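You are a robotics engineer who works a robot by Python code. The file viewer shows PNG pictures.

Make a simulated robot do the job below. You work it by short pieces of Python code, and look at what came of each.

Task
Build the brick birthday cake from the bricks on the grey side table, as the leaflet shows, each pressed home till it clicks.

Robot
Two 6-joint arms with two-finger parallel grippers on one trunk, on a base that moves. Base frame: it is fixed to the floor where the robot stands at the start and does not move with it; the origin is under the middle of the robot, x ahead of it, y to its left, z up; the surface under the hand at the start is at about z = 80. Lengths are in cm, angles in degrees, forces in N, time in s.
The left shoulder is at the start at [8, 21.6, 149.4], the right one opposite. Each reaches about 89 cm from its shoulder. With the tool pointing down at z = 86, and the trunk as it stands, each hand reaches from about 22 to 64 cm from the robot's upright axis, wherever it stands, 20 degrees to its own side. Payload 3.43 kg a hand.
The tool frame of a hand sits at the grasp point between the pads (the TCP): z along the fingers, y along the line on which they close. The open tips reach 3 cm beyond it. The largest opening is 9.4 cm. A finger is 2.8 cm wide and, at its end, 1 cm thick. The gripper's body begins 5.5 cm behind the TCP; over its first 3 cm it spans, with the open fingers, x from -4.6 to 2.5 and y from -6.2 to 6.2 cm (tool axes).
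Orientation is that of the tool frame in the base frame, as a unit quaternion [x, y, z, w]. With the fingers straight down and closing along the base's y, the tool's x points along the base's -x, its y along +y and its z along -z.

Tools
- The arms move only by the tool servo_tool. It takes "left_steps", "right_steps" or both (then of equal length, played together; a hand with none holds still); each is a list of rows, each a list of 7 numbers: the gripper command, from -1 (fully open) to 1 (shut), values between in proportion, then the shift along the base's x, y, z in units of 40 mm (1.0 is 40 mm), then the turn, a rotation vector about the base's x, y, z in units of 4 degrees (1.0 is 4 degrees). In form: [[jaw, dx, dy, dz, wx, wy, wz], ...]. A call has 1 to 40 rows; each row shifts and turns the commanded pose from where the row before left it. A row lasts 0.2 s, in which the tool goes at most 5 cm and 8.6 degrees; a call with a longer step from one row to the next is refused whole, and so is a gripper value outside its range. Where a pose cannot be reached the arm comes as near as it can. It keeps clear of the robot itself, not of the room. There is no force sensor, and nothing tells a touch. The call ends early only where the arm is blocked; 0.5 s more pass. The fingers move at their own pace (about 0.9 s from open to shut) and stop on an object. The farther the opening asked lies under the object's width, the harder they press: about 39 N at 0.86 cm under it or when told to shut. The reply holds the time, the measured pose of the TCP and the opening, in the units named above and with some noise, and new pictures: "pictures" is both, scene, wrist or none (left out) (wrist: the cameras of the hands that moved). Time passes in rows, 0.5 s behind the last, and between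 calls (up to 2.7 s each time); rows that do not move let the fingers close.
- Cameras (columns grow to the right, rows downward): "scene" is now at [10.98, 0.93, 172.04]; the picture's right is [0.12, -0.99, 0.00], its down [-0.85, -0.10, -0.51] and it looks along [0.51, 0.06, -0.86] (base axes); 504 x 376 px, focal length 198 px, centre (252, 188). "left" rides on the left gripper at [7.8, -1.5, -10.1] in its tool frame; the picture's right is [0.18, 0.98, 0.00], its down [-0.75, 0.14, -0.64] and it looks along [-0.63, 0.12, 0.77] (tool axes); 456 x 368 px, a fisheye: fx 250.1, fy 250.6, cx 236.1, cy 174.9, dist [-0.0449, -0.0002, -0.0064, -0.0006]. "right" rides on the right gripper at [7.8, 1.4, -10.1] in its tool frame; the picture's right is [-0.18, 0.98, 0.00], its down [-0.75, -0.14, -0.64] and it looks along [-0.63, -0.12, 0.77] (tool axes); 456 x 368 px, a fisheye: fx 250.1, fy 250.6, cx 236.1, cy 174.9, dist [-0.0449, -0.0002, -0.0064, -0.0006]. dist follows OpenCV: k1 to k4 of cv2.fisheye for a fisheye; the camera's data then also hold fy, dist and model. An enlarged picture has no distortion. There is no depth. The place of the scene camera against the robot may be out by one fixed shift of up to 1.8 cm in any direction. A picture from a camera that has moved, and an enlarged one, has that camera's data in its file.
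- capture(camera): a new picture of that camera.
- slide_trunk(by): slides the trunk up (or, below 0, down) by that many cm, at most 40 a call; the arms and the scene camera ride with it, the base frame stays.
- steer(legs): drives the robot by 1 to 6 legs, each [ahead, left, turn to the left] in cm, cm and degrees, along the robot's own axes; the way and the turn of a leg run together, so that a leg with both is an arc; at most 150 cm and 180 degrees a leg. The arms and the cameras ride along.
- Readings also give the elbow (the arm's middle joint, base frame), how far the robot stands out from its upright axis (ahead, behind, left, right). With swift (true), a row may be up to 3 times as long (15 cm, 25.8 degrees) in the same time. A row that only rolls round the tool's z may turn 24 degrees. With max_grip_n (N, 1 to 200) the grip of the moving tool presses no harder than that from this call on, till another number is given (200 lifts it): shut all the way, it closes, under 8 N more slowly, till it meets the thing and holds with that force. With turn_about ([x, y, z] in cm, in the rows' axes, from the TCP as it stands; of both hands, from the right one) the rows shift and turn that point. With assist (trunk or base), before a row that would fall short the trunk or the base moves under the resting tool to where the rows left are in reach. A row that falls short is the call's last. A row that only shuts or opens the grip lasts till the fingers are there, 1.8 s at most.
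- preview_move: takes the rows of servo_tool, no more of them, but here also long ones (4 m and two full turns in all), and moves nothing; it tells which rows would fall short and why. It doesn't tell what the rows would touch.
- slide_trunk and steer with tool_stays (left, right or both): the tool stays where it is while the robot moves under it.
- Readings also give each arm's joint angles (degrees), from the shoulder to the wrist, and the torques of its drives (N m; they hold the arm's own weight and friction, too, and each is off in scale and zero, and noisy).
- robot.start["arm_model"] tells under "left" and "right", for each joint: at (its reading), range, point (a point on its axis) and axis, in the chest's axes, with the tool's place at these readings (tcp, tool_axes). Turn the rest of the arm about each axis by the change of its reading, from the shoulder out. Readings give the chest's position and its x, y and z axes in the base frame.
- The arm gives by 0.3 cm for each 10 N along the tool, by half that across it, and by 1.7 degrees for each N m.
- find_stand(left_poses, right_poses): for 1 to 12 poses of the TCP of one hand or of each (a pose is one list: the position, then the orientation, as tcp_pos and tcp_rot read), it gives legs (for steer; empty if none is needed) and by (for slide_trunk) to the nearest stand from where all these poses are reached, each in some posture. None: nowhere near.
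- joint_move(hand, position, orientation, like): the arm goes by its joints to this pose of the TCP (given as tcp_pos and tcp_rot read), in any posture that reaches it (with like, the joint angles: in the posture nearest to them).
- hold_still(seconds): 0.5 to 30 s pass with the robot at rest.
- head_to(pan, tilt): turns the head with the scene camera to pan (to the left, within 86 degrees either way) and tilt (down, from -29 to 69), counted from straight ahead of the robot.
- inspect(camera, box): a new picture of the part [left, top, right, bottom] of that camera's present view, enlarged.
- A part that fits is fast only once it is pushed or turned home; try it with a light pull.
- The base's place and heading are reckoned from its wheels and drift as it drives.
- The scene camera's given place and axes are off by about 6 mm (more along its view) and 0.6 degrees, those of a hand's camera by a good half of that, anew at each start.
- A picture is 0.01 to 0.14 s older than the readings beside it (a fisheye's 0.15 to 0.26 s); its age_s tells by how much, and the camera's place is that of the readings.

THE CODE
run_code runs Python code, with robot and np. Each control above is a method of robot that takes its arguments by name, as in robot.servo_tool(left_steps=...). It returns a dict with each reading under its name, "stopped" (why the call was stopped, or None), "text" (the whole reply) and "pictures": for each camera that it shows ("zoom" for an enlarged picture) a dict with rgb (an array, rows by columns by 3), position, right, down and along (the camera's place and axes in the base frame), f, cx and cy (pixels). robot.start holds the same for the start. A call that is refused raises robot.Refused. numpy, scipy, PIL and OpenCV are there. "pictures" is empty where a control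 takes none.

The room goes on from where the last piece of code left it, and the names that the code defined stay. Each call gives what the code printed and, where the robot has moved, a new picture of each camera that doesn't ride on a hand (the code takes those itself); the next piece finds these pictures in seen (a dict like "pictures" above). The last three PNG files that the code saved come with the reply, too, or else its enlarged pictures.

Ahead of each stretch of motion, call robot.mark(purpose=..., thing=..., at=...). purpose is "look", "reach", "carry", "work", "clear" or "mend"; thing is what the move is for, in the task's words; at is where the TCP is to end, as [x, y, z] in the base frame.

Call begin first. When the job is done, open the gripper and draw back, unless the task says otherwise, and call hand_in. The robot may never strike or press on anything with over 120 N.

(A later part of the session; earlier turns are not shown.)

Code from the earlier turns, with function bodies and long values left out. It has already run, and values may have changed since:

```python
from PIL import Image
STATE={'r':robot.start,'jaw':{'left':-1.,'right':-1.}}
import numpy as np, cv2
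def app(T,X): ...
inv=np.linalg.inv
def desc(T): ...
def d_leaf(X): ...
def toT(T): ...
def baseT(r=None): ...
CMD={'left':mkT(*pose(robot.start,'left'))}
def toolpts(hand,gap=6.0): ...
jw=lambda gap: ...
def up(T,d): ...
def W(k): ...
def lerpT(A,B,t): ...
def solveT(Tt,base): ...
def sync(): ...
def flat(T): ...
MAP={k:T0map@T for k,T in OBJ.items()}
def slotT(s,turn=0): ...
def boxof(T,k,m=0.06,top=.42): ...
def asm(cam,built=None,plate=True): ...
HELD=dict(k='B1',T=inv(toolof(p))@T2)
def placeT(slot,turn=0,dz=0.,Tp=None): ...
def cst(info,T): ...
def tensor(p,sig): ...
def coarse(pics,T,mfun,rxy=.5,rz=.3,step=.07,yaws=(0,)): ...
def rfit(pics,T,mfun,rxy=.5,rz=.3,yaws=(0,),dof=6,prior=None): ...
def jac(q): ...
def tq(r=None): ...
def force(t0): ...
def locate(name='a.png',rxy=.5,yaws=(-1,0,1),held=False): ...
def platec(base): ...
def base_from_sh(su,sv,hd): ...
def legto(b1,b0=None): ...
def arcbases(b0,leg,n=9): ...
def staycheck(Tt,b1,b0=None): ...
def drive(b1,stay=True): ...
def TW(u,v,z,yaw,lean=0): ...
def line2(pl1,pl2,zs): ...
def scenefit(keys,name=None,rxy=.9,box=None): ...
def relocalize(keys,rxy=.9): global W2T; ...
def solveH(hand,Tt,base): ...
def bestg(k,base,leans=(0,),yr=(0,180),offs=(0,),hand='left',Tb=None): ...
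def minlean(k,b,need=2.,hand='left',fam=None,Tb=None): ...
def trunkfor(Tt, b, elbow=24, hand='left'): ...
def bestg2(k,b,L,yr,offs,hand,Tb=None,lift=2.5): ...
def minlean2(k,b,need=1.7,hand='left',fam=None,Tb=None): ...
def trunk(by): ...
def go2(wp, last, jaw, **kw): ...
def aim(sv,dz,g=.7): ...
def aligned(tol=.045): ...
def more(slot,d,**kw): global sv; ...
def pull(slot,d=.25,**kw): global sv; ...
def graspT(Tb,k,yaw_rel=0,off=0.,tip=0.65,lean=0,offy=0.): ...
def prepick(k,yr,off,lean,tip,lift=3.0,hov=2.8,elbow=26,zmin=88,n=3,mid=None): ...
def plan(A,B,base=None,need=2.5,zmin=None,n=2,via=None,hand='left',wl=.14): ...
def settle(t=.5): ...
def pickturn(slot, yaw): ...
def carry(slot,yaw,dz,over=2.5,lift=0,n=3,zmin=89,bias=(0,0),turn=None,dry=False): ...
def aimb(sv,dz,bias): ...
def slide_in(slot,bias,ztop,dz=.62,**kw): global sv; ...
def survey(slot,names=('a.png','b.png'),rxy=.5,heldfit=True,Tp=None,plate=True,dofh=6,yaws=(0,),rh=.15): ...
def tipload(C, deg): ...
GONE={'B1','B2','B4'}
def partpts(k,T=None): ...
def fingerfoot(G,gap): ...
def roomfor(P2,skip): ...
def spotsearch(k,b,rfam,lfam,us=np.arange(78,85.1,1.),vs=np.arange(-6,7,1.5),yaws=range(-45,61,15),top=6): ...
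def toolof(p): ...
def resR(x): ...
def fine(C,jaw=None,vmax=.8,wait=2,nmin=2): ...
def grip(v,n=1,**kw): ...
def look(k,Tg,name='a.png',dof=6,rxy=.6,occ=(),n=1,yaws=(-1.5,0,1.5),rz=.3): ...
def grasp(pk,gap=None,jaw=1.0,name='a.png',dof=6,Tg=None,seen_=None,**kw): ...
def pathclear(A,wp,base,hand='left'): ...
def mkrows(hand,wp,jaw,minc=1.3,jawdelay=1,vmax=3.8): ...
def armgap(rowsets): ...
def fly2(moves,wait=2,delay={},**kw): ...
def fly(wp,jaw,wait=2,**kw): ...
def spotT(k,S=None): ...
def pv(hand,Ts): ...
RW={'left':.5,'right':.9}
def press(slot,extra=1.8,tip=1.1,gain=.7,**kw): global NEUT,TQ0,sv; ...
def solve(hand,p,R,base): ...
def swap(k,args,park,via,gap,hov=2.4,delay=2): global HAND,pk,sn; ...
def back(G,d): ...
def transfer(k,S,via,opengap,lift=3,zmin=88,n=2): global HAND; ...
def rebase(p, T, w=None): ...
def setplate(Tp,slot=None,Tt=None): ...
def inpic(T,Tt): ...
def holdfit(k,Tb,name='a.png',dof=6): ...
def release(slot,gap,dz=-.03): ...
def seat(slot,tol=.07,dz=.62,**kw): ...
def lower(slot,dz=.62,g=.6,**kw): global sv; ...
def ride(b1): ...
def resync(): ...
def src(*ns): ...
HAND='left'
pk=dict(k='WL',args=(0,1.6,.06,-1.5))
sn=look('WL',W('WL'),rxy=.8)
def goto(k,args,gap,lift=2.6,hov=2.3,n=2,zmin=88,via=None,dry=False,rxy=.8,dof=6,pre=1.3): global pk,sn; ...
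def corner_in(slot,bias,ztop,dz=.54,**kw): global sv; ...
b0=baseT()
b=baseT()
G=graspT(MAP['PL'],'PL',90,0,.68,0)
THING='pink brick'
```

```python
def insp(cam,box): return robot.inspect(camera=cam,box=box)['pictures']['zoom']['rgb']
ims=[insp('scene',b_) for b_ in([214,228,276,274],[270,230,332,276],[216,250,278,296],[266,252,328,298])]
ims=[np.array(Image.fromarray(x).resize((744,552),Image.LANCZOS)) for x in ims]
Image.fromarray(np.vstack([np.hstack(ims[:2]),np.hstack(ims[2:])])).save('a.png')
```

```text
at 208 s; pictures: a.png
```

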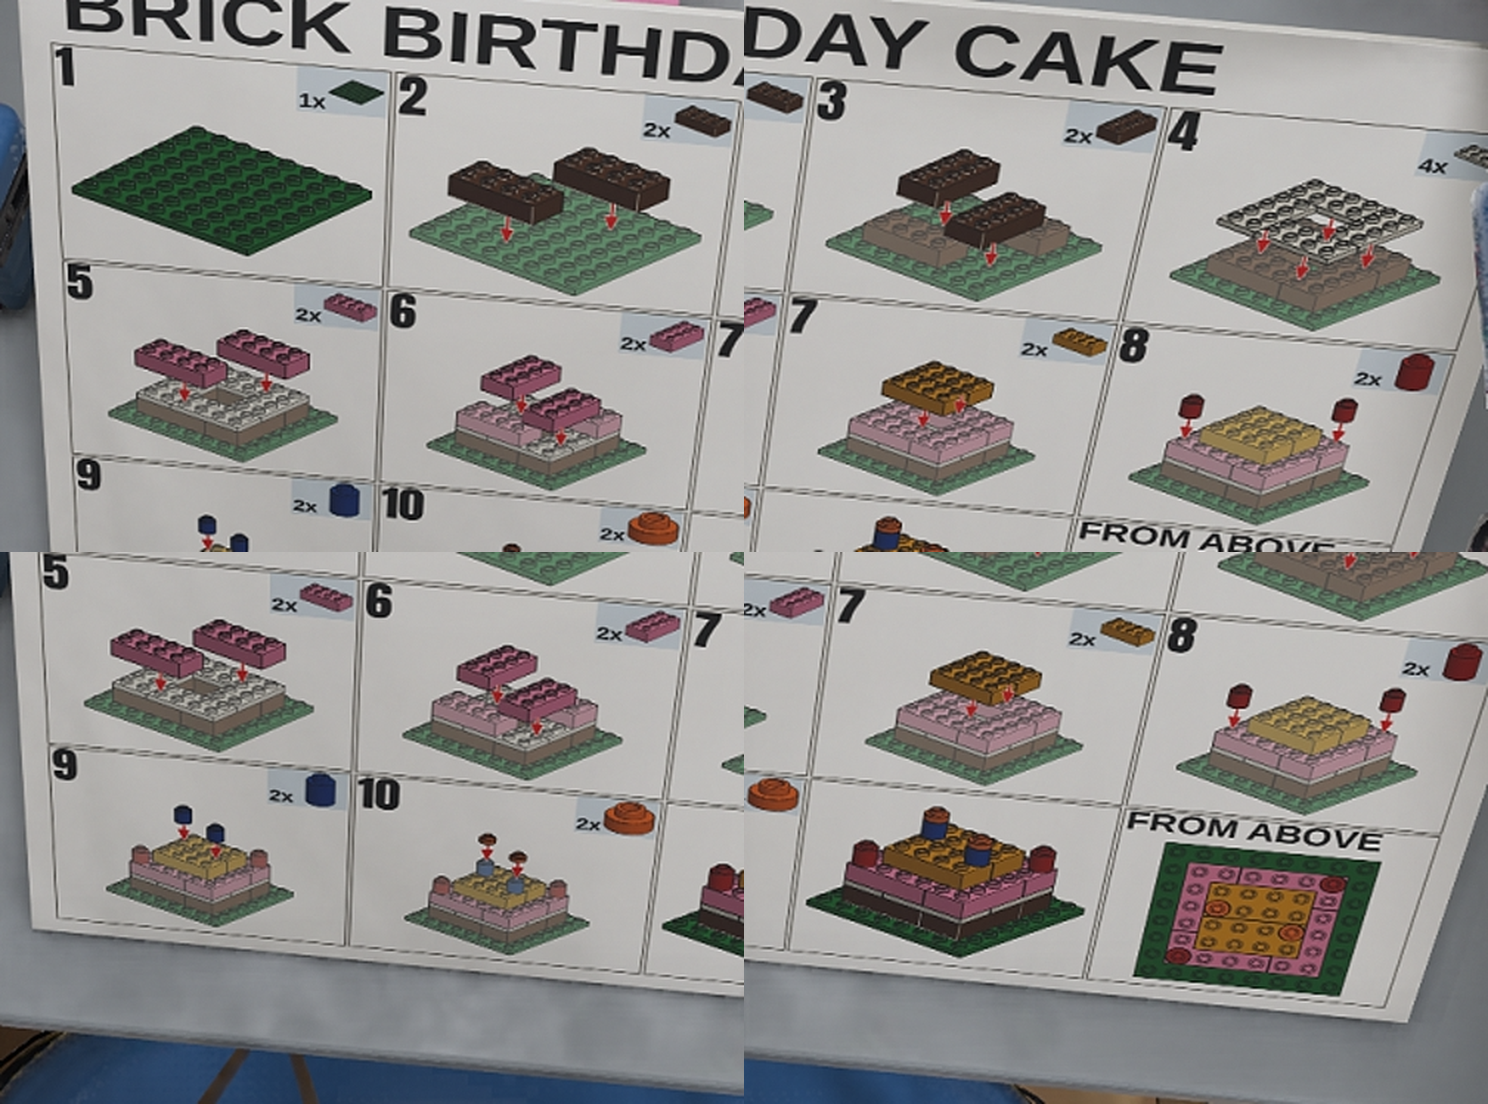

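```python
GONE.add('PL'); slot='pink_near'
carry(slot,5,2.0,over=.9,lift=2.8,n=1,zmin=89.0)
sv=survey(slot,rxy=.7); print(sv['ok'])
```

```text
path (7, np.float64(26.1), np.float64(2.6)) [array([55.9, 22.9, 86.6]), array([61.4, 27.7, 89. ]), array([66.8, 32.4, 89.8]), array([66.8, 32.4, 88.9])] tool at plate [-3.26  1.6   8.43]
left 7 rows, minclear 2.6
arm gap 31.1
left t 209.9  tcp [64.17 37.96 88.71] err [ 0.22 -0.1  -0.2 ] [0.27 0.13 0.28] gap 6.24 q [ 17.9   3.   84.    0.  -87.2 -10.9] chest z 150.75
plate pos [67.695 36.857 80.396] yaw 10.35 up [ 0.18 -0.16] shift [ 0.25 -0.22 -0.08] med 0.009 inl 0.87 n 1490
held in tool pos [-0.042  0.007  1.921] yaw -89.97 up [0.27 0.11] med 0.005 inl 0.96
HELD vs slot pos [-0.01  -0.143  1.955] yaw 0.03 up [-0.38 -0.11] | corners [1.98 1.97 1.94 1.93] | track [ 0.16 -0.25 -0.14]
True
at 210 s; pictures: scene, a.png, b.png
```

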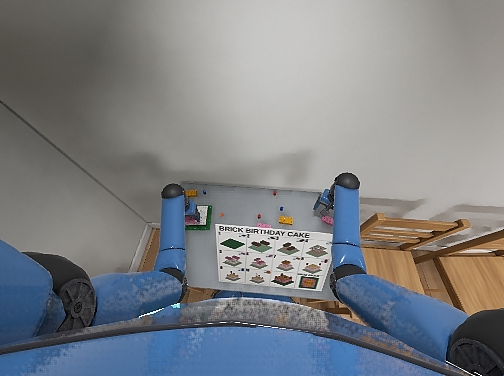

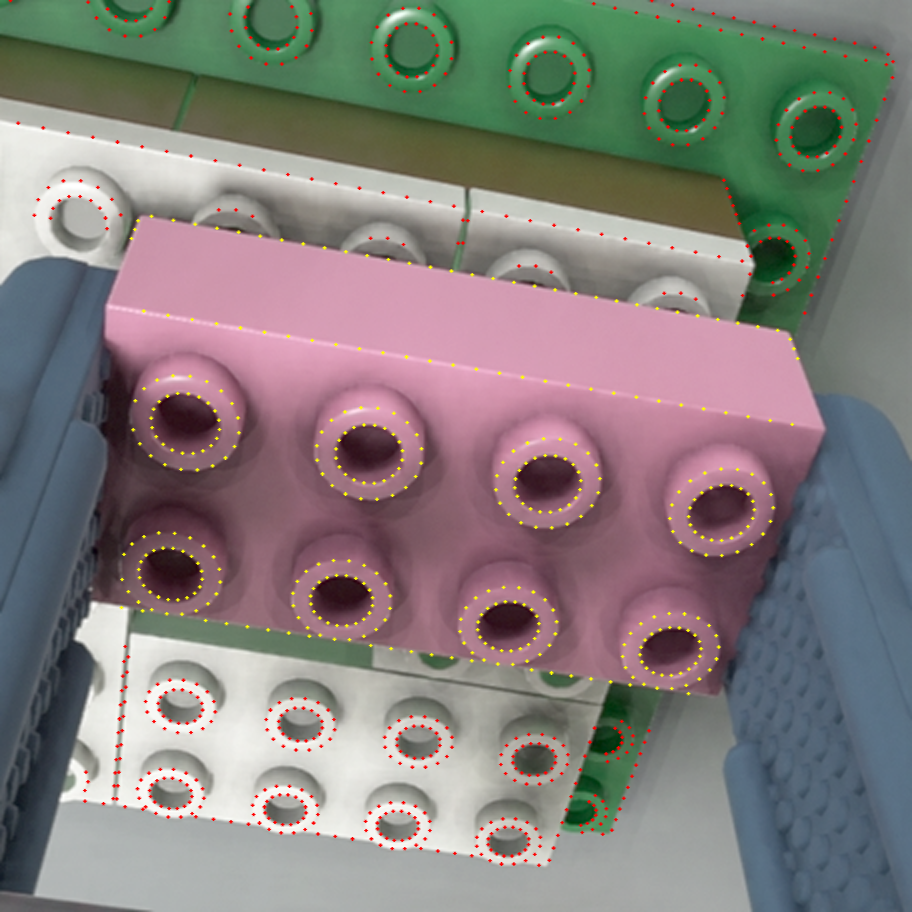

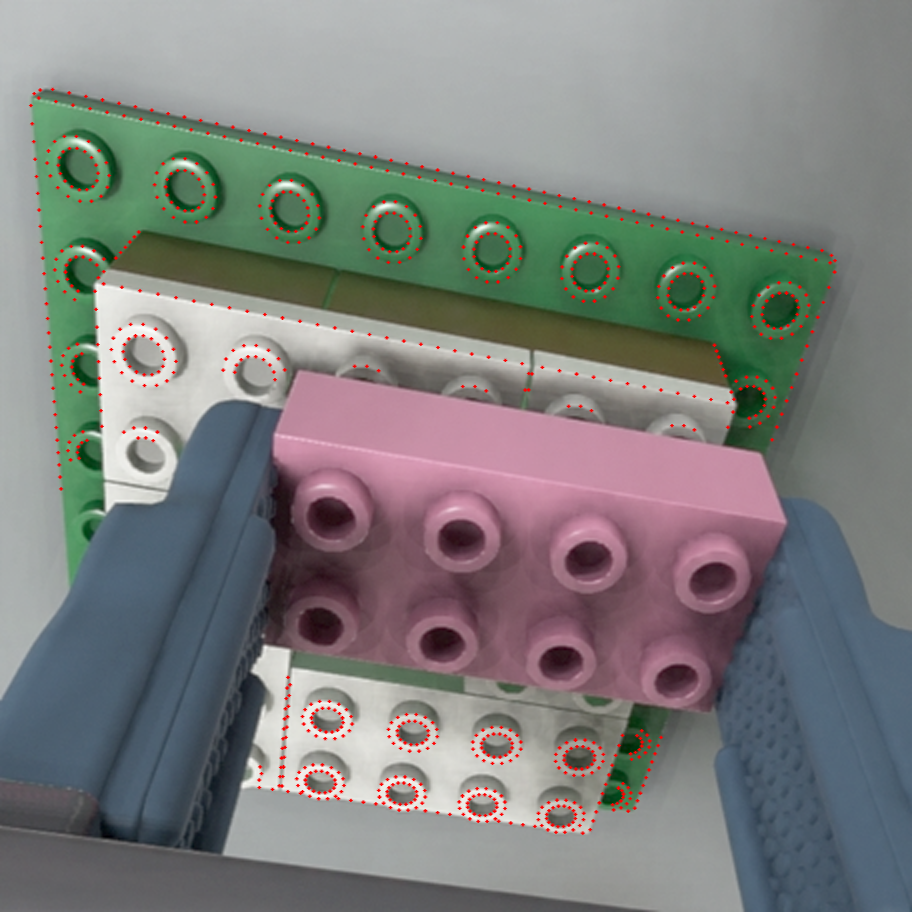

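```python
setplate(sv['Tp'],slot); slide_in(slot,(0,0),1.3,dz=.62)
if aligned(.06): press(slot,extra=1.8,gain=.5)
```

```text
fine t 211.2  tcp [64.25 38.01 87.56] err [ 0.16 -0.07 -0.01] [-0.08 -0.01  0.2 ] gap 6.24 q [ 18.    3.6  80.8   0.  -84.6 -11.1] chest z 150.75
plate pos [67.813 36.884 80.475] yaw 10.21 up [ 0.03 -0.27] shift [ 0.26 -0.21 -0.08] med 0.009 inl 0.87 n 1320
held in tool pos [-0.042  0.006  1.918] yaw -89.99 up [0.32 0.09] med 0.006 inl 0.96
HELD vs slot pos [-0.082 -0.034  0.603] yaw 0.04 up [-0.37 -0.11] | corners [0.63 0.62 0.59 0.58] | track [ 0.21 -0.15 -0.09]
stud errors [0.076 0.077]
at 211 s; pictures: scene, a.png
```

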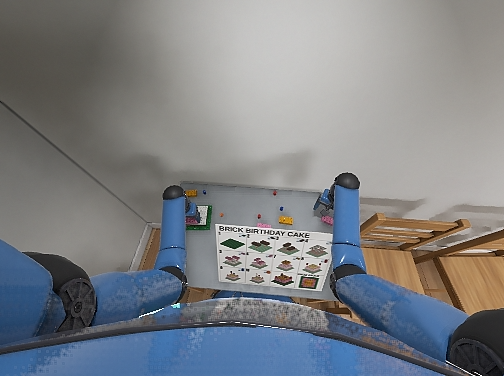

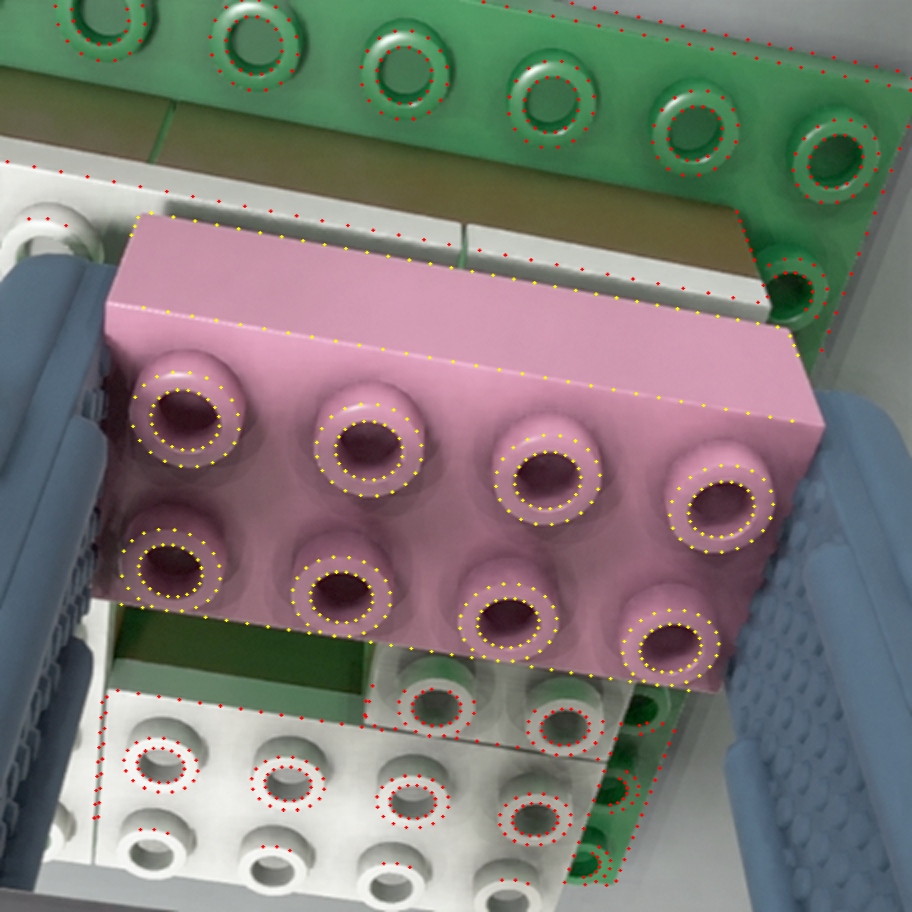

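```python
press(slot,extra=1.8,gain=.6)
```

```text
fine t 212.9  tcp [64.5  37.86 86.86] err [ 0.38 -0.18  1.69] [ 0.15 -0.1   0.2 ] gap 6.24 q [ 18.    4.7  77.7   0.  -82.8 -11.1] chest z 150.67
force [  4.3   2.  -37.5]
plate pos [67.844 36.879 80.408] yaw 10.53 up [-0.12 -0.27] shift [ 0.24 -0.13 -0.16] med 0.008 inl 0.88 n 1271
held in tool pos [-0.052  0.009  1.931] yaw -90.07 up [ 0.41 -0.03] med 0.006 inl 0.97
HELD vs slot pos [-0.014  0.044 -0.027] yaw -0.08 up [-0.11 -0.16] | corners [-0.02 -0.03 -0.03 -0.04] | track [ 0.27 -0.19  1.62]
at 213 s; pictures: scene, a.png
```

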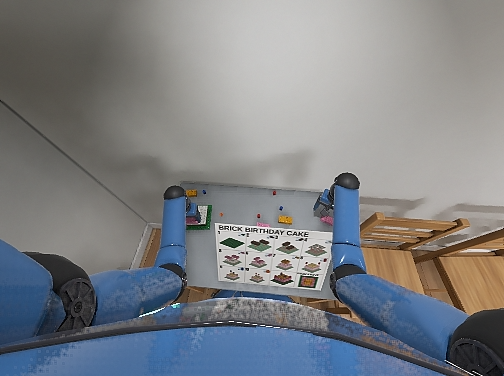

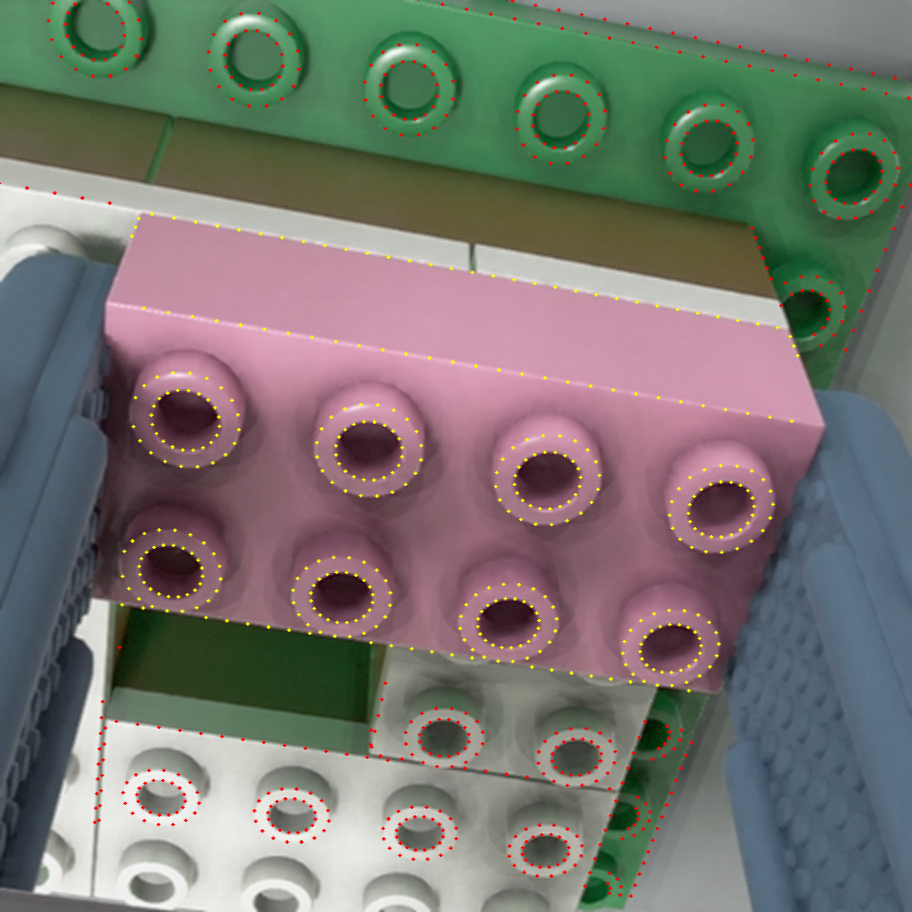

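```python
z0=sv['rel'][2,3]; pull(slot,d=.28)
assert abs(sv['rel'][2,3]-z0)<.05
release(slot,7.5)
```

```text
fine t 214.2  tcp [64.53 37.91 87.03] err [ 0.41 -0.13 -0.22] [0.03 0.   0.2 ] gap 6.24 q [ 17.8   4.   79.7   0.  -84.  -10.8] chest z 150.55
force [0.1 0.8 0.8]
plate pos [67.853 36.972 80.779] yaw 10.56 up [ 0.15 -0.17] shift [ 0.25 -0.04  0.21] med 0.009 inl 0.86 n 1264
held in tool pos [-0.051  0.01   1.93 ] yaw -90.08 up [ 0.42 -0.04] med 0.006 inl 0.97
HELD vs slot pos [-0.012  0.042 -0.025] yaw -0.07 up [-0.09 -0.2 ] | corners [-0.01 -0.03 -0.02 -0.04] | track [ 0.31 -0.09 -0.07]
release t 215.4  tcp [64.35 37.81 86.88] err [ 0.23 -0.23 -0.06] [0.03 0.   0.2 ] gap 7.53 q [ 17.8   4.   79.1   0.  -83.5 -10.9] chest z 150.56
plate pos [67.761 37.02  80.391] yaw 10.57 up [ 0.18 -0.23] shift [ 0.16  0.01 -0.18] med 0.011 inl 0.83 n 1103
at 215 s; pictures: scene, a.png
```

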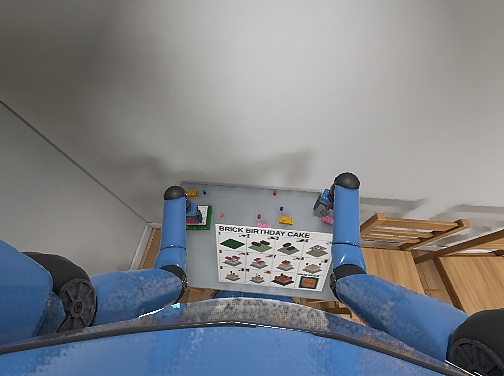

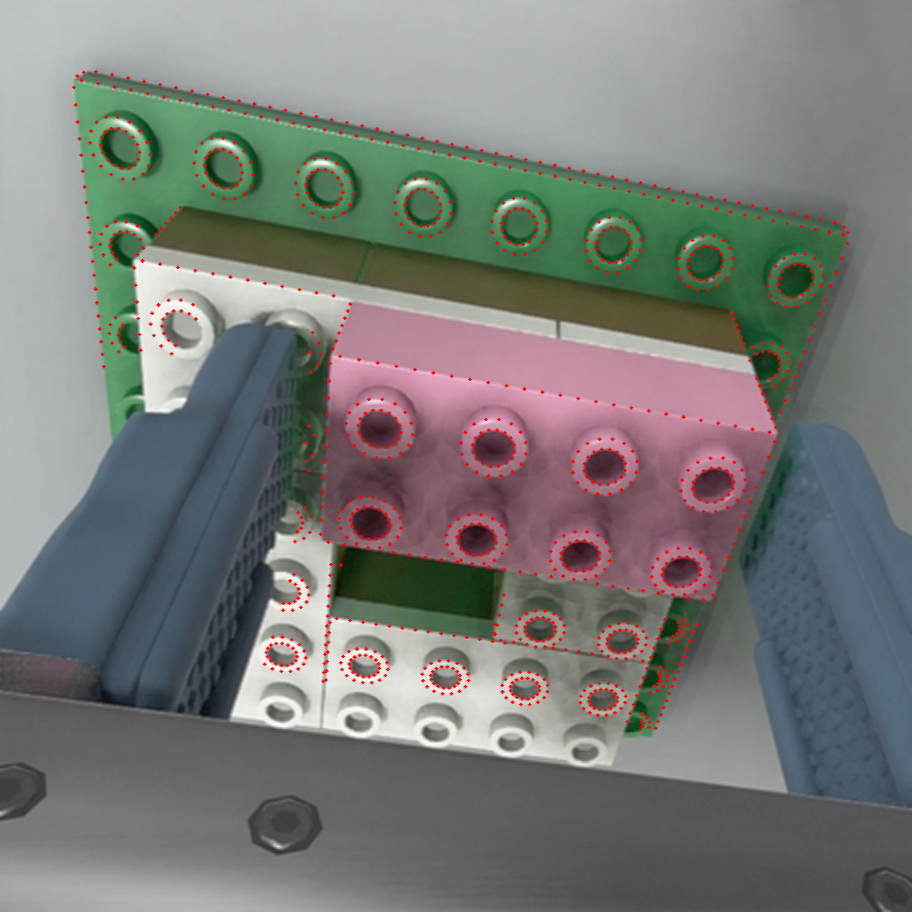

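```python
import time; t0=time.time()
GONE.add('PH')
for ub in(25.5,27):
    b=[ub,b0[1],b0[2],150.65]; print('=====',ub)
    for lean in(20,22,24):
        G=graspT(MAP['PH'],'PH',90,0,.55,-lean); q,jm,c=solveT(G,b); c2=solveT(back(G,2.5),b)[2]; print('PH',-lean,None if q is None else q.round(0),round(jm,1),round(c,2),round(c2,2))
    for k,yr,Ls in(('PB',90,(-5,-10,-15)),('PA',0,(5,10,15))):
        for L in Ls:
            G=graspT(MAP[k],k,yr,0,.4,L); print(k,L,[ (None if x[0] is None else x[0].round(0),round(x[1],1),round(x[2],1)) for x in (solveH('right',G,b),solveH('right',back(G,2.6),b))])
    for off in(1.6,-1.6):
        print('PA off',off); spotsearch('PA',b,(0,0,10,4.6),(0,off,0,4.6),us=np.arange(78,84.1,1.),vs=np.arange(-3,7,1.5),yaws=range(-30,31,15),top=3)
print(time.time()-t0)
GONE.discard('PH')
```

```text
===== 25.5
PH -20 [-29.  32.  29.   8. -79.  21.] 10.6 2.42 2.59
PH -22 None -10.1 3.0 3.68
PH -24 None -13.5 3.0 5.64
PB -5 [(array([ 14.,  20.,  51.,   1., -76.,   8.]), np.float64(32.8), np.float64(0.0)), (array([ 14.,  18.,  59.,   1., -82.,   8.]), np.float64(33.4), np.float64(0.5))]
PB -10 [(array([ 14.,  25.,  42.,   1., -77.,   7.]), np.float64(24.1), np.float64(1.5)), (array([ 14.,  23.,  51.,   1., -83.,   7.]), np.float64(31.5), np.float64(1.7))]
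PB -15 [(array([ 15.,  33.,  28.,   2., -75.,   6.]), np.float64(9.8), np.float64(4.3)), (array([ 15.,  29.,  39.,   2., -83.,   7.]), np.float64(21.2), np.float64(3.9))]
PA 5 [(None, -99, -99), (array([ 13.,  32.,  36.,   4., -64., -41.]), np.float64(17.7), np.float64(1.4))]
PA 10 [(array([ 14.,  33.,  27.,   8., -53., -45.]), np.float64(9.3), np.float64(2.0)), (array([ 15.,  27.,  44.,   7., -64., -44.]), np.float64(26.1), np.float64(2.4))]
PA 15 [(array([ 16.,  28.,  36.,  12., -54., -49.]), np.float64(17.9), np.float64(2.8)), (array([ 17.,  23.,  50.,  11., -62., -47.]), np.float64(31.5), np.float64(2.1))]
PA off 1.6
(np.float64(2.1), np.float64(78.0), np.float64(3.0), -30, array([2.1, 3.3]), np.float64(1.1))
(np.float64(2.0), np.float64(78.0), np.float64(4.5), -15, array([2. , 2.8]), np.float64(1.7))
(np.float64(2.0), np.float64(78.0), np.float64(6.0), 0, array([2. , 2.4]), np.float64(2.7))
PA off -1.6
(np.float64(2.5), np.float64(80.0), np.float64(1.5), -15, array([2.6, 2.5]), np.float64(2.5))
(np.float64(2.4), np.float64(80.0), np.float64(3.0), 30, array([2.4, 2.6]), np.float64(2.6))
(np.float64(2.3), np.float64(80.0), np.float64(3.0), 15, array([2.3, 2.3]), np.float64(2.9))
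===== 27
PH -20 [-30.  27.  37.   8. -83.  22.] 19.3 1.26 1.68
PH -22 [-29.  30.  31.   9. -82.  21.] 13.3 2.31 2.44
PH -24 [-29.  35.  22.  10. -79.  20.] 3.8 3.98 3.53
PB -5 [(array([ 15.,  17.,  56.,   1., -77.,   7.]), np.float64(37.6), np.float64(-0.5)), (array([ 15.,  15.,  63.,   1., -83.,   7.]), np.float64(32.1), np.float64(0.1))]
PB -10 [(array([ 15.,  21.,  48.,   1., -79.,   7.]), np.float64(30.1), np.float64(0.7)), (array([ 15.,  20.,  56.,   1., -85.,   7.]), np.float64(29.7), np.float64(1.0))]
PB -15 [(array([ 15.,  27.,  38.,   2., -80.,   6.]), np.float64(19.6), np.float64(2.7)), (array([ 15.,  25.,  46.,   2., -86.,   6.]), np.float64(28.0), np.float64(2.8))]
PA 5 [(array([ 13.,  33.,  27.,   4., -57., -41.]), np.float64(9.5), np.float64(1.2)), (array([ 14.,  28.,  43.,   3., -67., -41.]), np.float64(25.5), np.float64(1.4))]
PA 10 [(array([ 15.,  28.,  37.,   8., -58., -45.]), np.float64(19.4), np.float64(2.0)), (array([ 15.,  23.,  50.,   7., -66., -44.]), np.float64(32.0), np.float64(2.2))]
PA 15 [(array([ 17.,  24.,  43.,  12., -57., -48.]), np.float64(25.1), np.float64(1.7)), (array([ 17.,  20.,  55.,  11., -64., -47.]), np.float64(36.6), np.float64(1.4))]
PA off 1.6
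(np.float64(2.7), np.float64(80.0), np.float64(6.0), 15, array([2.7, 3.1]), np.float64(3.7))
(np.float64(2.6), np.float64(80.0), np.float64(6.0), 30, array([2.6, 2.6]), np.float64(4.0))
(np.float64(2.4), np.float64(80.0), np.float64(4.5), 0, array([2.4, 3.9]), np.float64(3.0))
PA off -1.6
(np.float64(3.1), np.float64(82.0), np.float64(3.0), 30, array([3.1, 3.4]), np.float64(4.5))
(np.float64(2.9), np.float64(82.0), np.float64(1.5), 0, array([2.9, 3.6]), np.float64(4.3))
(np.float64(2.7), np.float64(81.0), np.float64(0.0), -30, array([2.7, 3.1]), np.float64(3.3))
9.215467691421509
at 215 s; pictures: none, as the robot has not moved
```

```python
b1=[26.0,b0[1]-0.07,b0[2],150.65]
L=up(CMD['left'],3.0)
robot.mark(purpose='clear',thing=THING,at=list(L[:3,3]))
fly([L],STATE['jaw']['left'],wait=0)
robot.mark(purpose='reach',thing=THING,at=list(graspT(W('PH'),'PH',90,0,.55,-21)[:3,3]))
ride(b1); settle(); resync(); relocalize(['OH','bH','rH','rB','fH'])
```

```text
left 3 rows, minclear 9.2
arm gap 31.1
left t 216.3  tcp [64.5  37.71 89.74] err [ 0.38 -0.33 -0.2 ] [0.03 0.   0.2 ] gap 7.53 q [ 17.6   3.   85.8   0.  -89.  -10.7] chest z 150.56
leg [ 2.9 -0.   0. ] clear [8.415 2.423 7.722]
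217.2 None [ 27.13   0.28  -1.43 150.64]
left cmd-meas [0.14 0.19 0.38]
right cmd-meas [0.31 0.02 0.41]
left cmd-meas [0.71 0.22 0.17]
right cmd-meas [0.88 0.08 0.08]
OH shift [0.14 0.   0.  ] dyaw 0.03 med 0.021
bH shift [ 0.13 -0.04  0.  ] dyaw 0.00 med 0.019
rH shift [ 0.14 -0.06  0.  ] dyaw 0.00 med 0.023
rB shift [ 0.13 -0.04  0.  ] dyaw 0.00 med 0.024
fH shift [ 0.15 -0.06  0.  ] dyaw 0.00 med 0.021
resid 0.04 base [ 26.1    0.35  -1.39 150.61]
at 218 s; pictures: scene, 716_zoom.png, 717_zoom.png, 718_zoom.png
```

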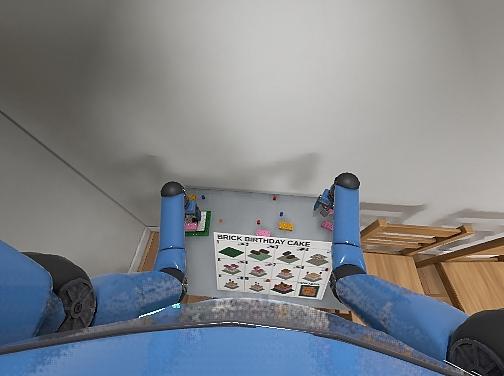

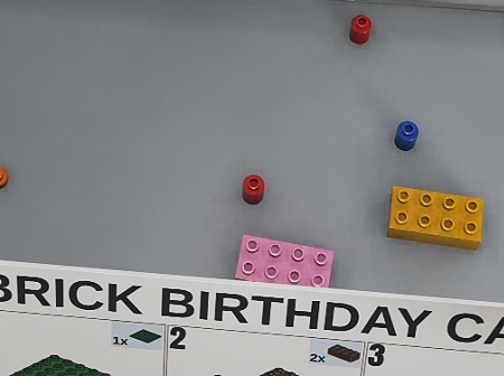

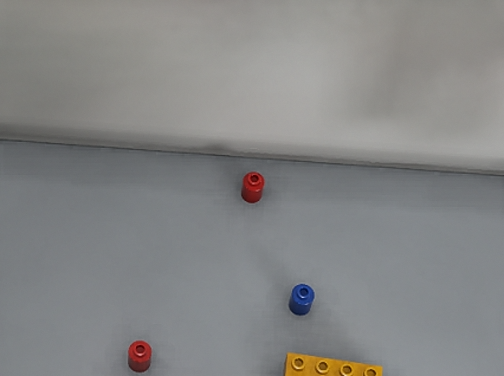

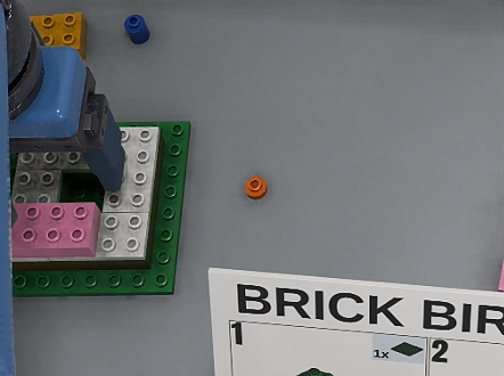

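```python
def goto(k,args,gap,lift=2.6,hov=2.3,n=2,zmin=88,via=None,dry=False,rxy=.8,dof=6,pre=1.3,axis=False,other=None):
    global pk,sn
    pk=dict(k=k,args=args); G=graspT(W(k),k,*args); L=[up(CMD[HAND],lift)] if lift else []; A=L[0] if L else CMD[HAND]; f=back if axis else up
    wp=L+plan(A,f(G,hov+pre),n=n,zmin=zmin,via=via,hand=HAND)+[f(G,hov)]
    print([toT(T)[:3,3].round(1) for T in wp],pathclear(CMD[HAND],wp,baseT(),HAND), pv(HAND,wp+[G])[:150])
    print('at grasp',solveH(HAND,toT(G),baseT()))
    if dry: return wp
    robot.mark(purpose='reach',thing=THING,at=list(G[:3,3]))
    fly2({HAND:(wp,jw(gap)),**(other or {})})
    sn=look(k,W(k),rxy=rxy,dof=dof); print('rel to tool',desc(inv(toolof(sn[2]))@sn[0]))
wp=goto('PH',(90,0,.3,-21),7.6,lift=0,hov=2.6,n=3,zmin=89.5,axis=True,dry=True)
for T in wp: print(solveT(toT(T),baseT()))
```

```text
[array([73. , 23.2, 91.7]), array([75.9, 14.2, 93.3]), array([74.2,  6. , 91. ]), array([70.1, -1.7, 87.1]), array([69.6, -1.7, 85.9])] (13, np.float64(13.7), np.float64(2.5)) every row is in reach
at grasp (array([-28.772,  32.174,  27.228,   8.506, -78.883,  20.79 ]), np.float64(9.227745246775115), np.float64(2.607458367345682))
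(array([  3.289,   8.283,  82.509,  -0.512, -97.   ,   0.627]), np.float64(18.000248640426065), np.float64(4.238763844610999))
(array([  -8.281,   17.659,   72.034,    1.194, -101.756,    9.441]), np.float64(13.243703504021283), np.float64(2.6875924065574566))
(array([-18.286,  22.63 ,  59.555,   4.208, -98.535,  16.409]), np.float64(16.465450211040974), np.float64(2.7984076344462503))
(array([-28.113,  28.616,  41.318,   8.127, -89.391,  21.727]), np.float64(23.317514446703868), np.float64(2.8155608456315315))
(array([-28.329,  29.294,  37.671,   8.214, -86.424,  21.504]), np.float64(19.670679864417494), np.float64(2.6314663042708037))
at 218 s; pictures: scene
```

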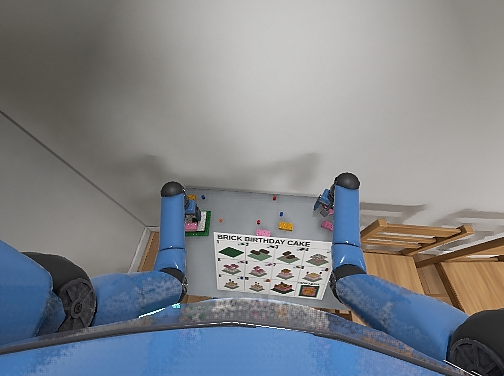

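```python
goto('PH',(90,-.3,.56,-21),7.6,lift=0,hov=2.4,n=3,zmin=89.5,axis=True)
```

```text
[array([73.6, 23.8, 90.8]), array([76.6, 15.2, 91.3]), array([75. ,  6.2, 89.5]), array([69.7, -1.7, 87.2]), array([69.3, -1.6, 86. ])] (13, np.float64(17.5), np.float64(2.3)) every row is in reach
at grasp (array([-28.918,  30.148,  31.55 ,   8.496, -81.135,  21.263]), np.float64(13.549892087417263), np.float64(1.9806115113518583))
left 13 rows, minclear 2.3
arm gap 14.7
left t 220.7  tcp [69.28  4.34 86.05] err [-0.07  0.01  0.05] [-0.03 -0.13  0.14] gap 7.53 q [-28.5  27.5  41.1   8.3 -87.7  21.9] chest z 150.72
PH pos [67.439  4.364 81.588] yaw -91.42 up [-1.   -0.76] | shift [-0.21 -0.02 -0.06] med 0.007 inl 0.97 n 461
rel to tool pos [0.029 0.044 4.7  ] yaw -90.34 up [21.19 -0.78]
at 221 s; pictures: scene, a.png
```

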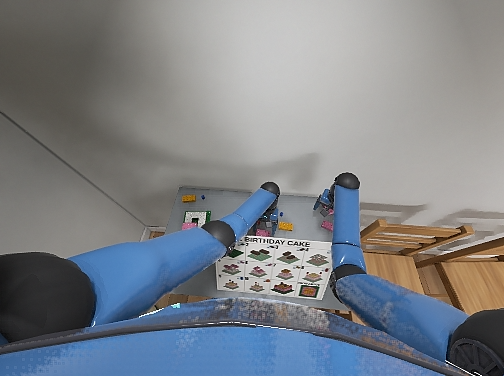

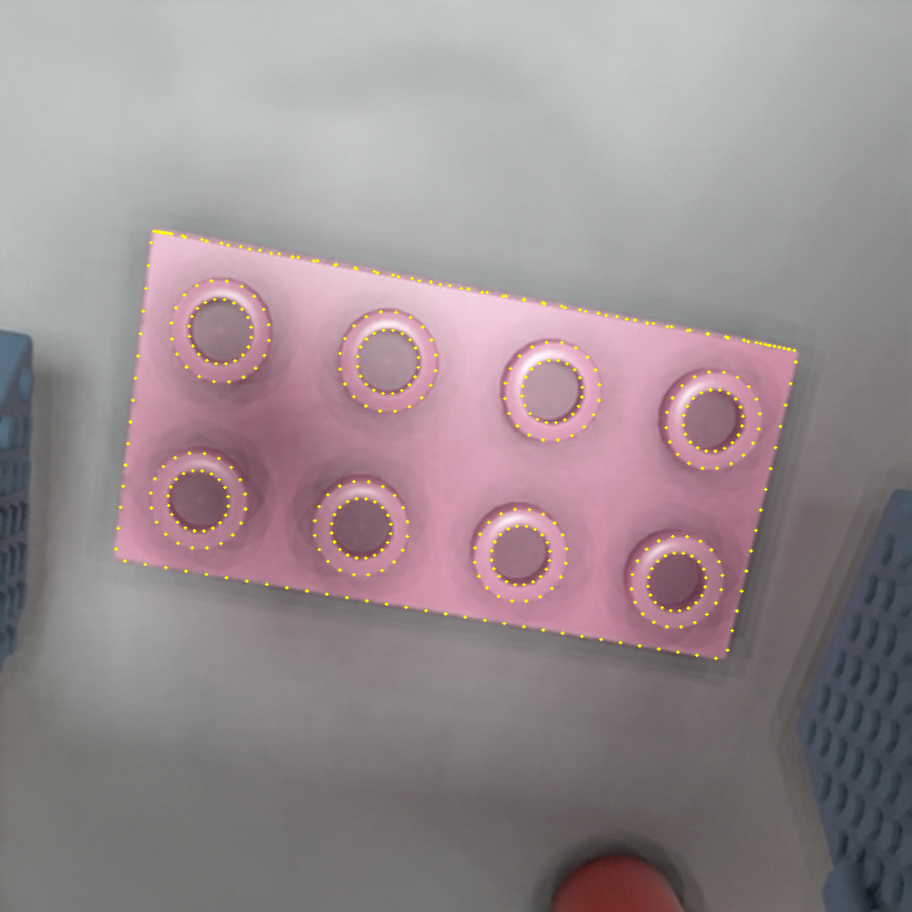

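```python
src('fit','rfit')
print(RW)
sn=look('PH',flat(sn[0]),dof=4,rxy=.3,yaws=(0,),name=None)
```

```text
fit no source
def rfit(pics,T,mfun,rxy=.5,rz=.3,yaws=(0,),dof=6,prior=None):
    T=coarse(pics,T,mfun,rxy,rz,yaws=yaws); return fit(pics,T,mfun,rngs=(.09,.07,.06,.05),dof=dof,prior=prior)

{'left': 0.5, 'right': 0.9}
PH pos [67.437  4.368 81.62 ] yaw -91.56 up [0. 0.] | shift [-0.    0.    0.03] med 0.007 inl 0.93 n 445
at 221 s; pictures: 729_zoom.png
```

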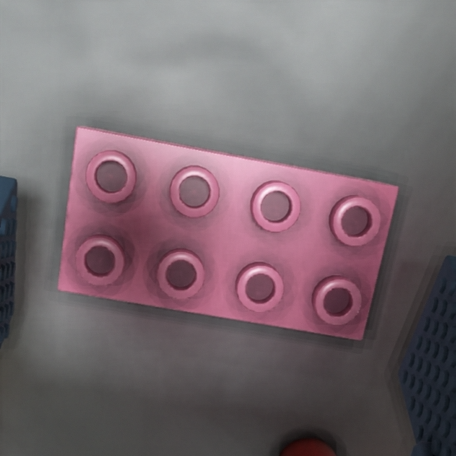

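```python
pk['args']=(90,-.25,.56,-21.3)
Th=grasp(pk,seen_=sn)
print(solveT(toT(CMD['left']),baseT()))
```

```text
to go [-0.78  0.07 -2.24]
fine t 221.7  tcp [68.35  4.33 83.72] err [-0.22 -0.07 -0.04] [-0.18  0.27 -0.03] gap 7.53 q [-28.7  30.5  30.9   8.7 -81.2  20.9] chest z 150.72
grip t 223.1  tcp [68.31  4.32 83.7 ] err [-0.26 -0.08 -0.06] [-0.07  0.26 -0.05] gap 6.29 q [-28.7  30.5  30.9   8.7 -81.2  21. ] chest z 150.72
PH pos [67.615  4.338 81.577] yaw -91.36 up [-0.74 -0.73] | shift [ 0.06  0.01 -0.01] med 0.006 inl 0.99 n 415
in tool pos [0.007 0.013 2.283] yaw -90.51 up [21.72 -0.87] gap 6.29 tips above underside 1.01
(array([-28.517,  31.031,  29.696,   8.481, -80.511,  20.723]), np.float64(11.695973760338248), np.float64(2.312427913536861))
at 224 s; pictures: scene, a.png
```

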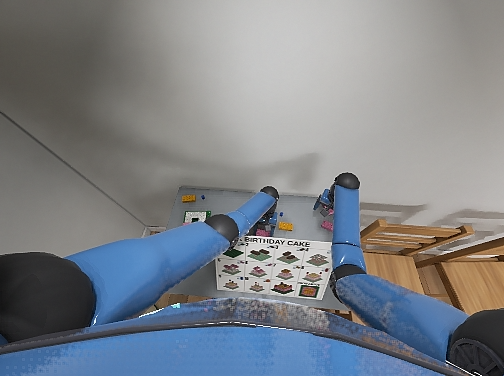

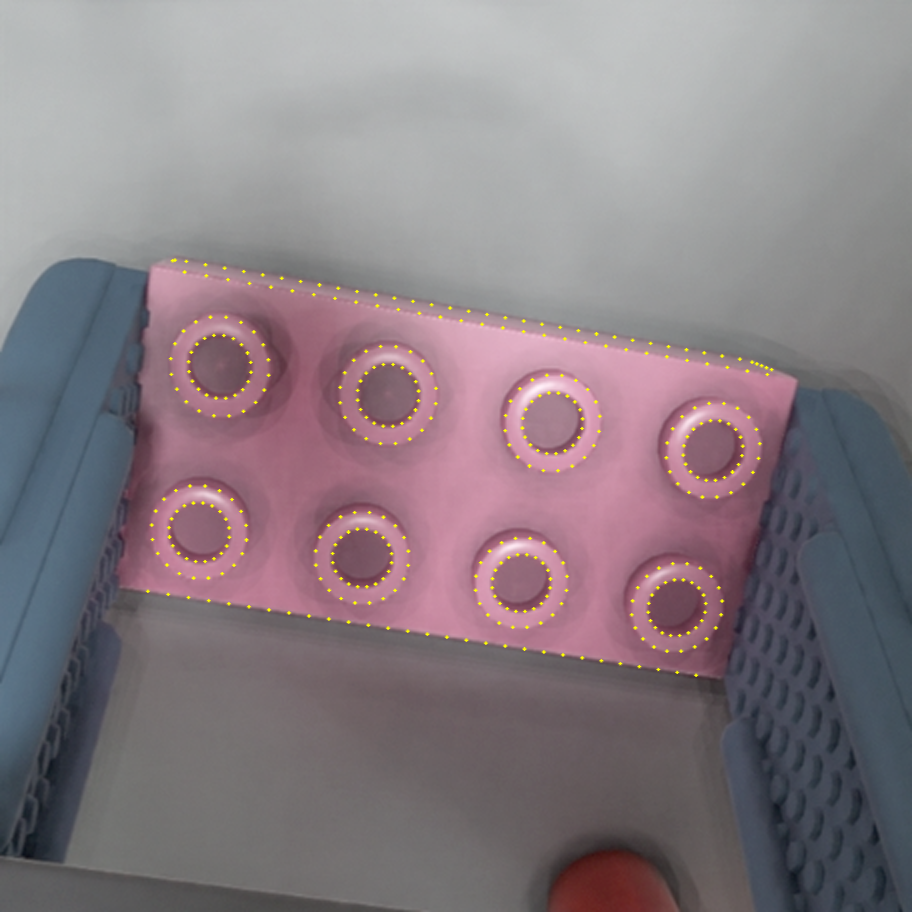

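```python
def carry(slot,yaw,dz,over=2.5,lift=0,n=3,zmin=89,bias=(0,0),turn=None,dry=False,axis=False,other=None,delay={}):
    t=pickturn(slot,yaw) if turn is None else turn; Pl=placeT(slot,t,dz); Pl[:3,3]+=W('plate')[:3,:3]@[bias[0],bias[1],0]
    L=[(back if axis else up)(CMD['left'],lift)] if lift else []; A=L[0] if L else CMD['left']
    wp=L+plan(A,up(Pl,over),n=n,zmin=zmin)+[Pl]; print('path',pathclear(CMD['left'],wp,baseT()),[toT(T)[:3,3].round(1) for T in wp],'tool at plate',(inv(W('plate'))@Pl)[:3,3].round(2))
    if dry: return wp
    robot.mark(purpose='carry',thing=THING,at=list(placeT(slot,t)[:3,3])); fly2({'left':(wp,STATE['jaw']['left']),**(other or {})},delay=delay)
GONE.add('PH'); slot='pink_far'
wp=carry(slot,5,2.0,over=1.0,lift=3.2,n=2,zmin=89.5,axis=True,dry=True)
for T in wp: print((toT(T)@HELD['T'])[:3,3].round(1))
```

```text
path (12, np.float64(13.6), np.float64(2.4)) [array([69.6, -1.6, 86.7]), array([73.6,  8. , 89.5]), array([74. , 19. , 89.8]), array([74.5, 30. , 90.1]), array([74.5, 30. , 89.1])] tool at plate [ 4.07 -1.58  8.59]
[68.8 -1.5 84.6]
[72.7  8.  87.4]
[73.1 18.9 87.7]
[73.6 29.9 87.9]
[73.6 29.9 86.9]
at 224 s; pictures: none, as the robot has not moved
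```

```python
carry(slot,5,2.0,over=1.0,lift=3.2,n=2,zmin=89.5,axis=True)
sv=survey(slot,rxy=.8); print(sv['ok'])
```

```text
path (12, np.float64(13.6), np.float64(2.4)) [array([69.6, -1.6, 86.7]), array([73.6,  8. , 89.5]), array([74. , 19. , 89.8]), array([74.5, 30. , 90.1]), array([74.5, 30. , 89.1])] tool at plate [ 4.07 -1.58  8.59]
left 12 rows, minclear 2.4
arm gap 14.8
left t 226.5  tcp [71.86 36.09 89.09] err [-0.08 -0.14 -0.01] [-0.19  0.13 -0.19] gap 6.29 q [ 12.5  25.   51.   -1.3 -98.4  -5.9] chest z 150.72
plate pos [67.785 36.895 80.406] yaw 10.39 up [ 0.21 -0.26] shift [ 0.14 -0.15 -0.1 ] med 0.010 inl 0.80 n 1535
held in tool pos [0.028 0.008 2.252] yaw -90.00 up [20.96  0.09] med 0.005 inl 0.97
HELD vs slot pos [-0.138 -0.265  2.22 ] yaw -0.25 up [-1.39  0.89] | corners [2.27 2.32 2.12 2.17] | track [-0.11 -0.09  0.06]
True
at 227 s; pictures: scene, a.png, b.png
```

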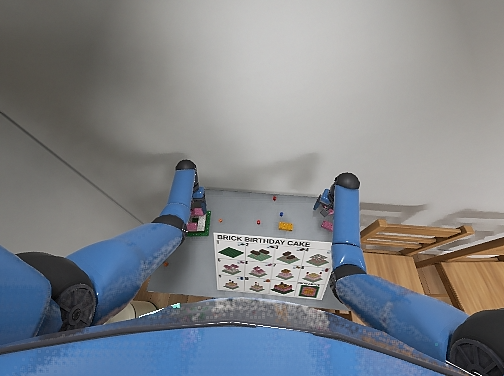

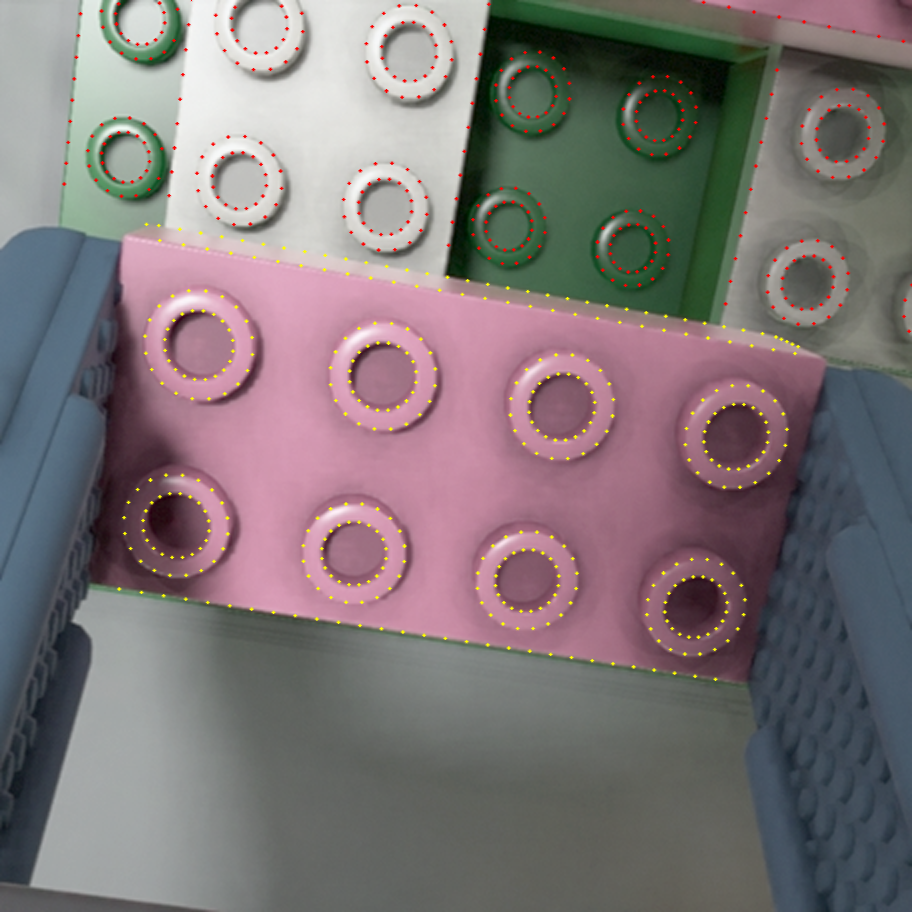

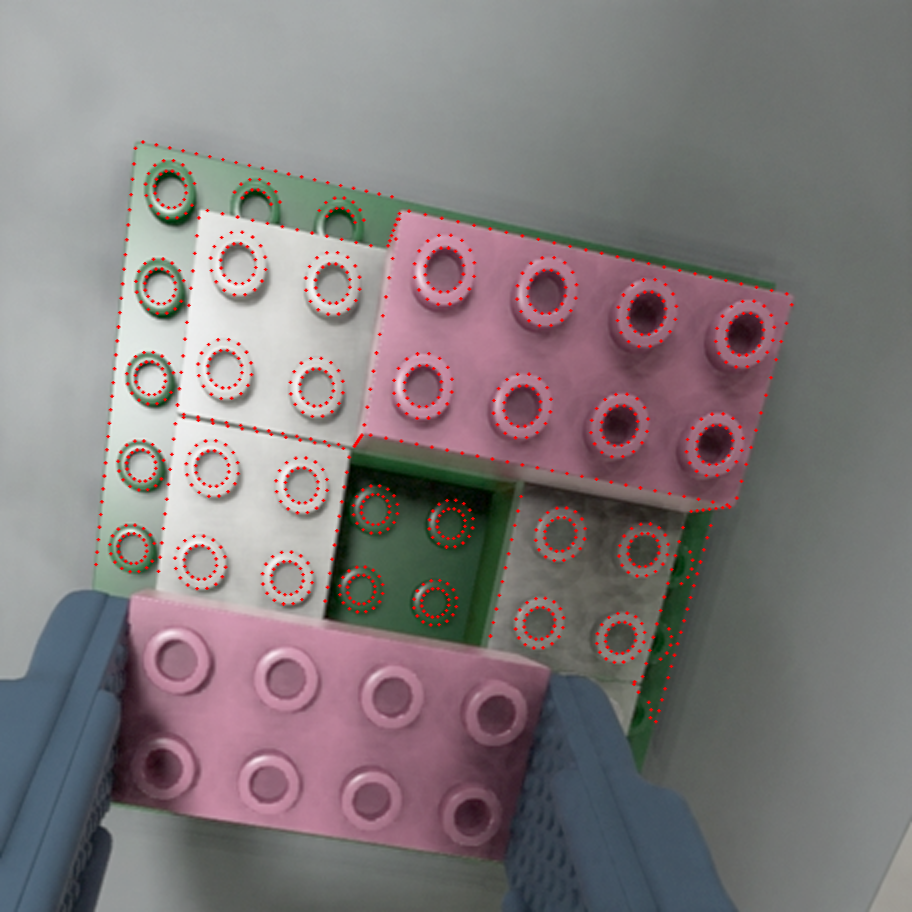

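```python
setplate(sv['Tp'],slot)
fine([aim(sv,1.3,.85),aim(sv,.64,.85)],vmax=.55); sv=survey(slot,names=('a.png',),rxy=.35); setplate(sv['Tp'],slot); aligned(.06)
```

```text
fine t 227.8  tcp [72.09 36.11 87.52] err [-0.11 -0.01 -0.01] [-0.11  0.32 -0.11] gap 6.29 q [ 11.9  26.4  45.7  -2.  -93.9  -4.4] chest z 150.72
plate pos [67.691 36.853 80.344] yaw 10.37 up [ 0.22 -0.27] shift [-0.22 -0.12  0.02] med 0.010 inl 0.81 n 1491
held in tool pos [0.027 0.008 2.258] yaw -90.09 up [21.09 -0.08] med 0.005 inl 0.96
HELD vs slot pos [-0.062  0.009  0.648] yaw 0.23 up [0.07 0.1 ] | corners [0.64 0.65 0.65 0.65] | track [-0.2  -0.08  0.01]
stud errors [0.067 0.065]
at 228 s; pictures: scene, a.png
```

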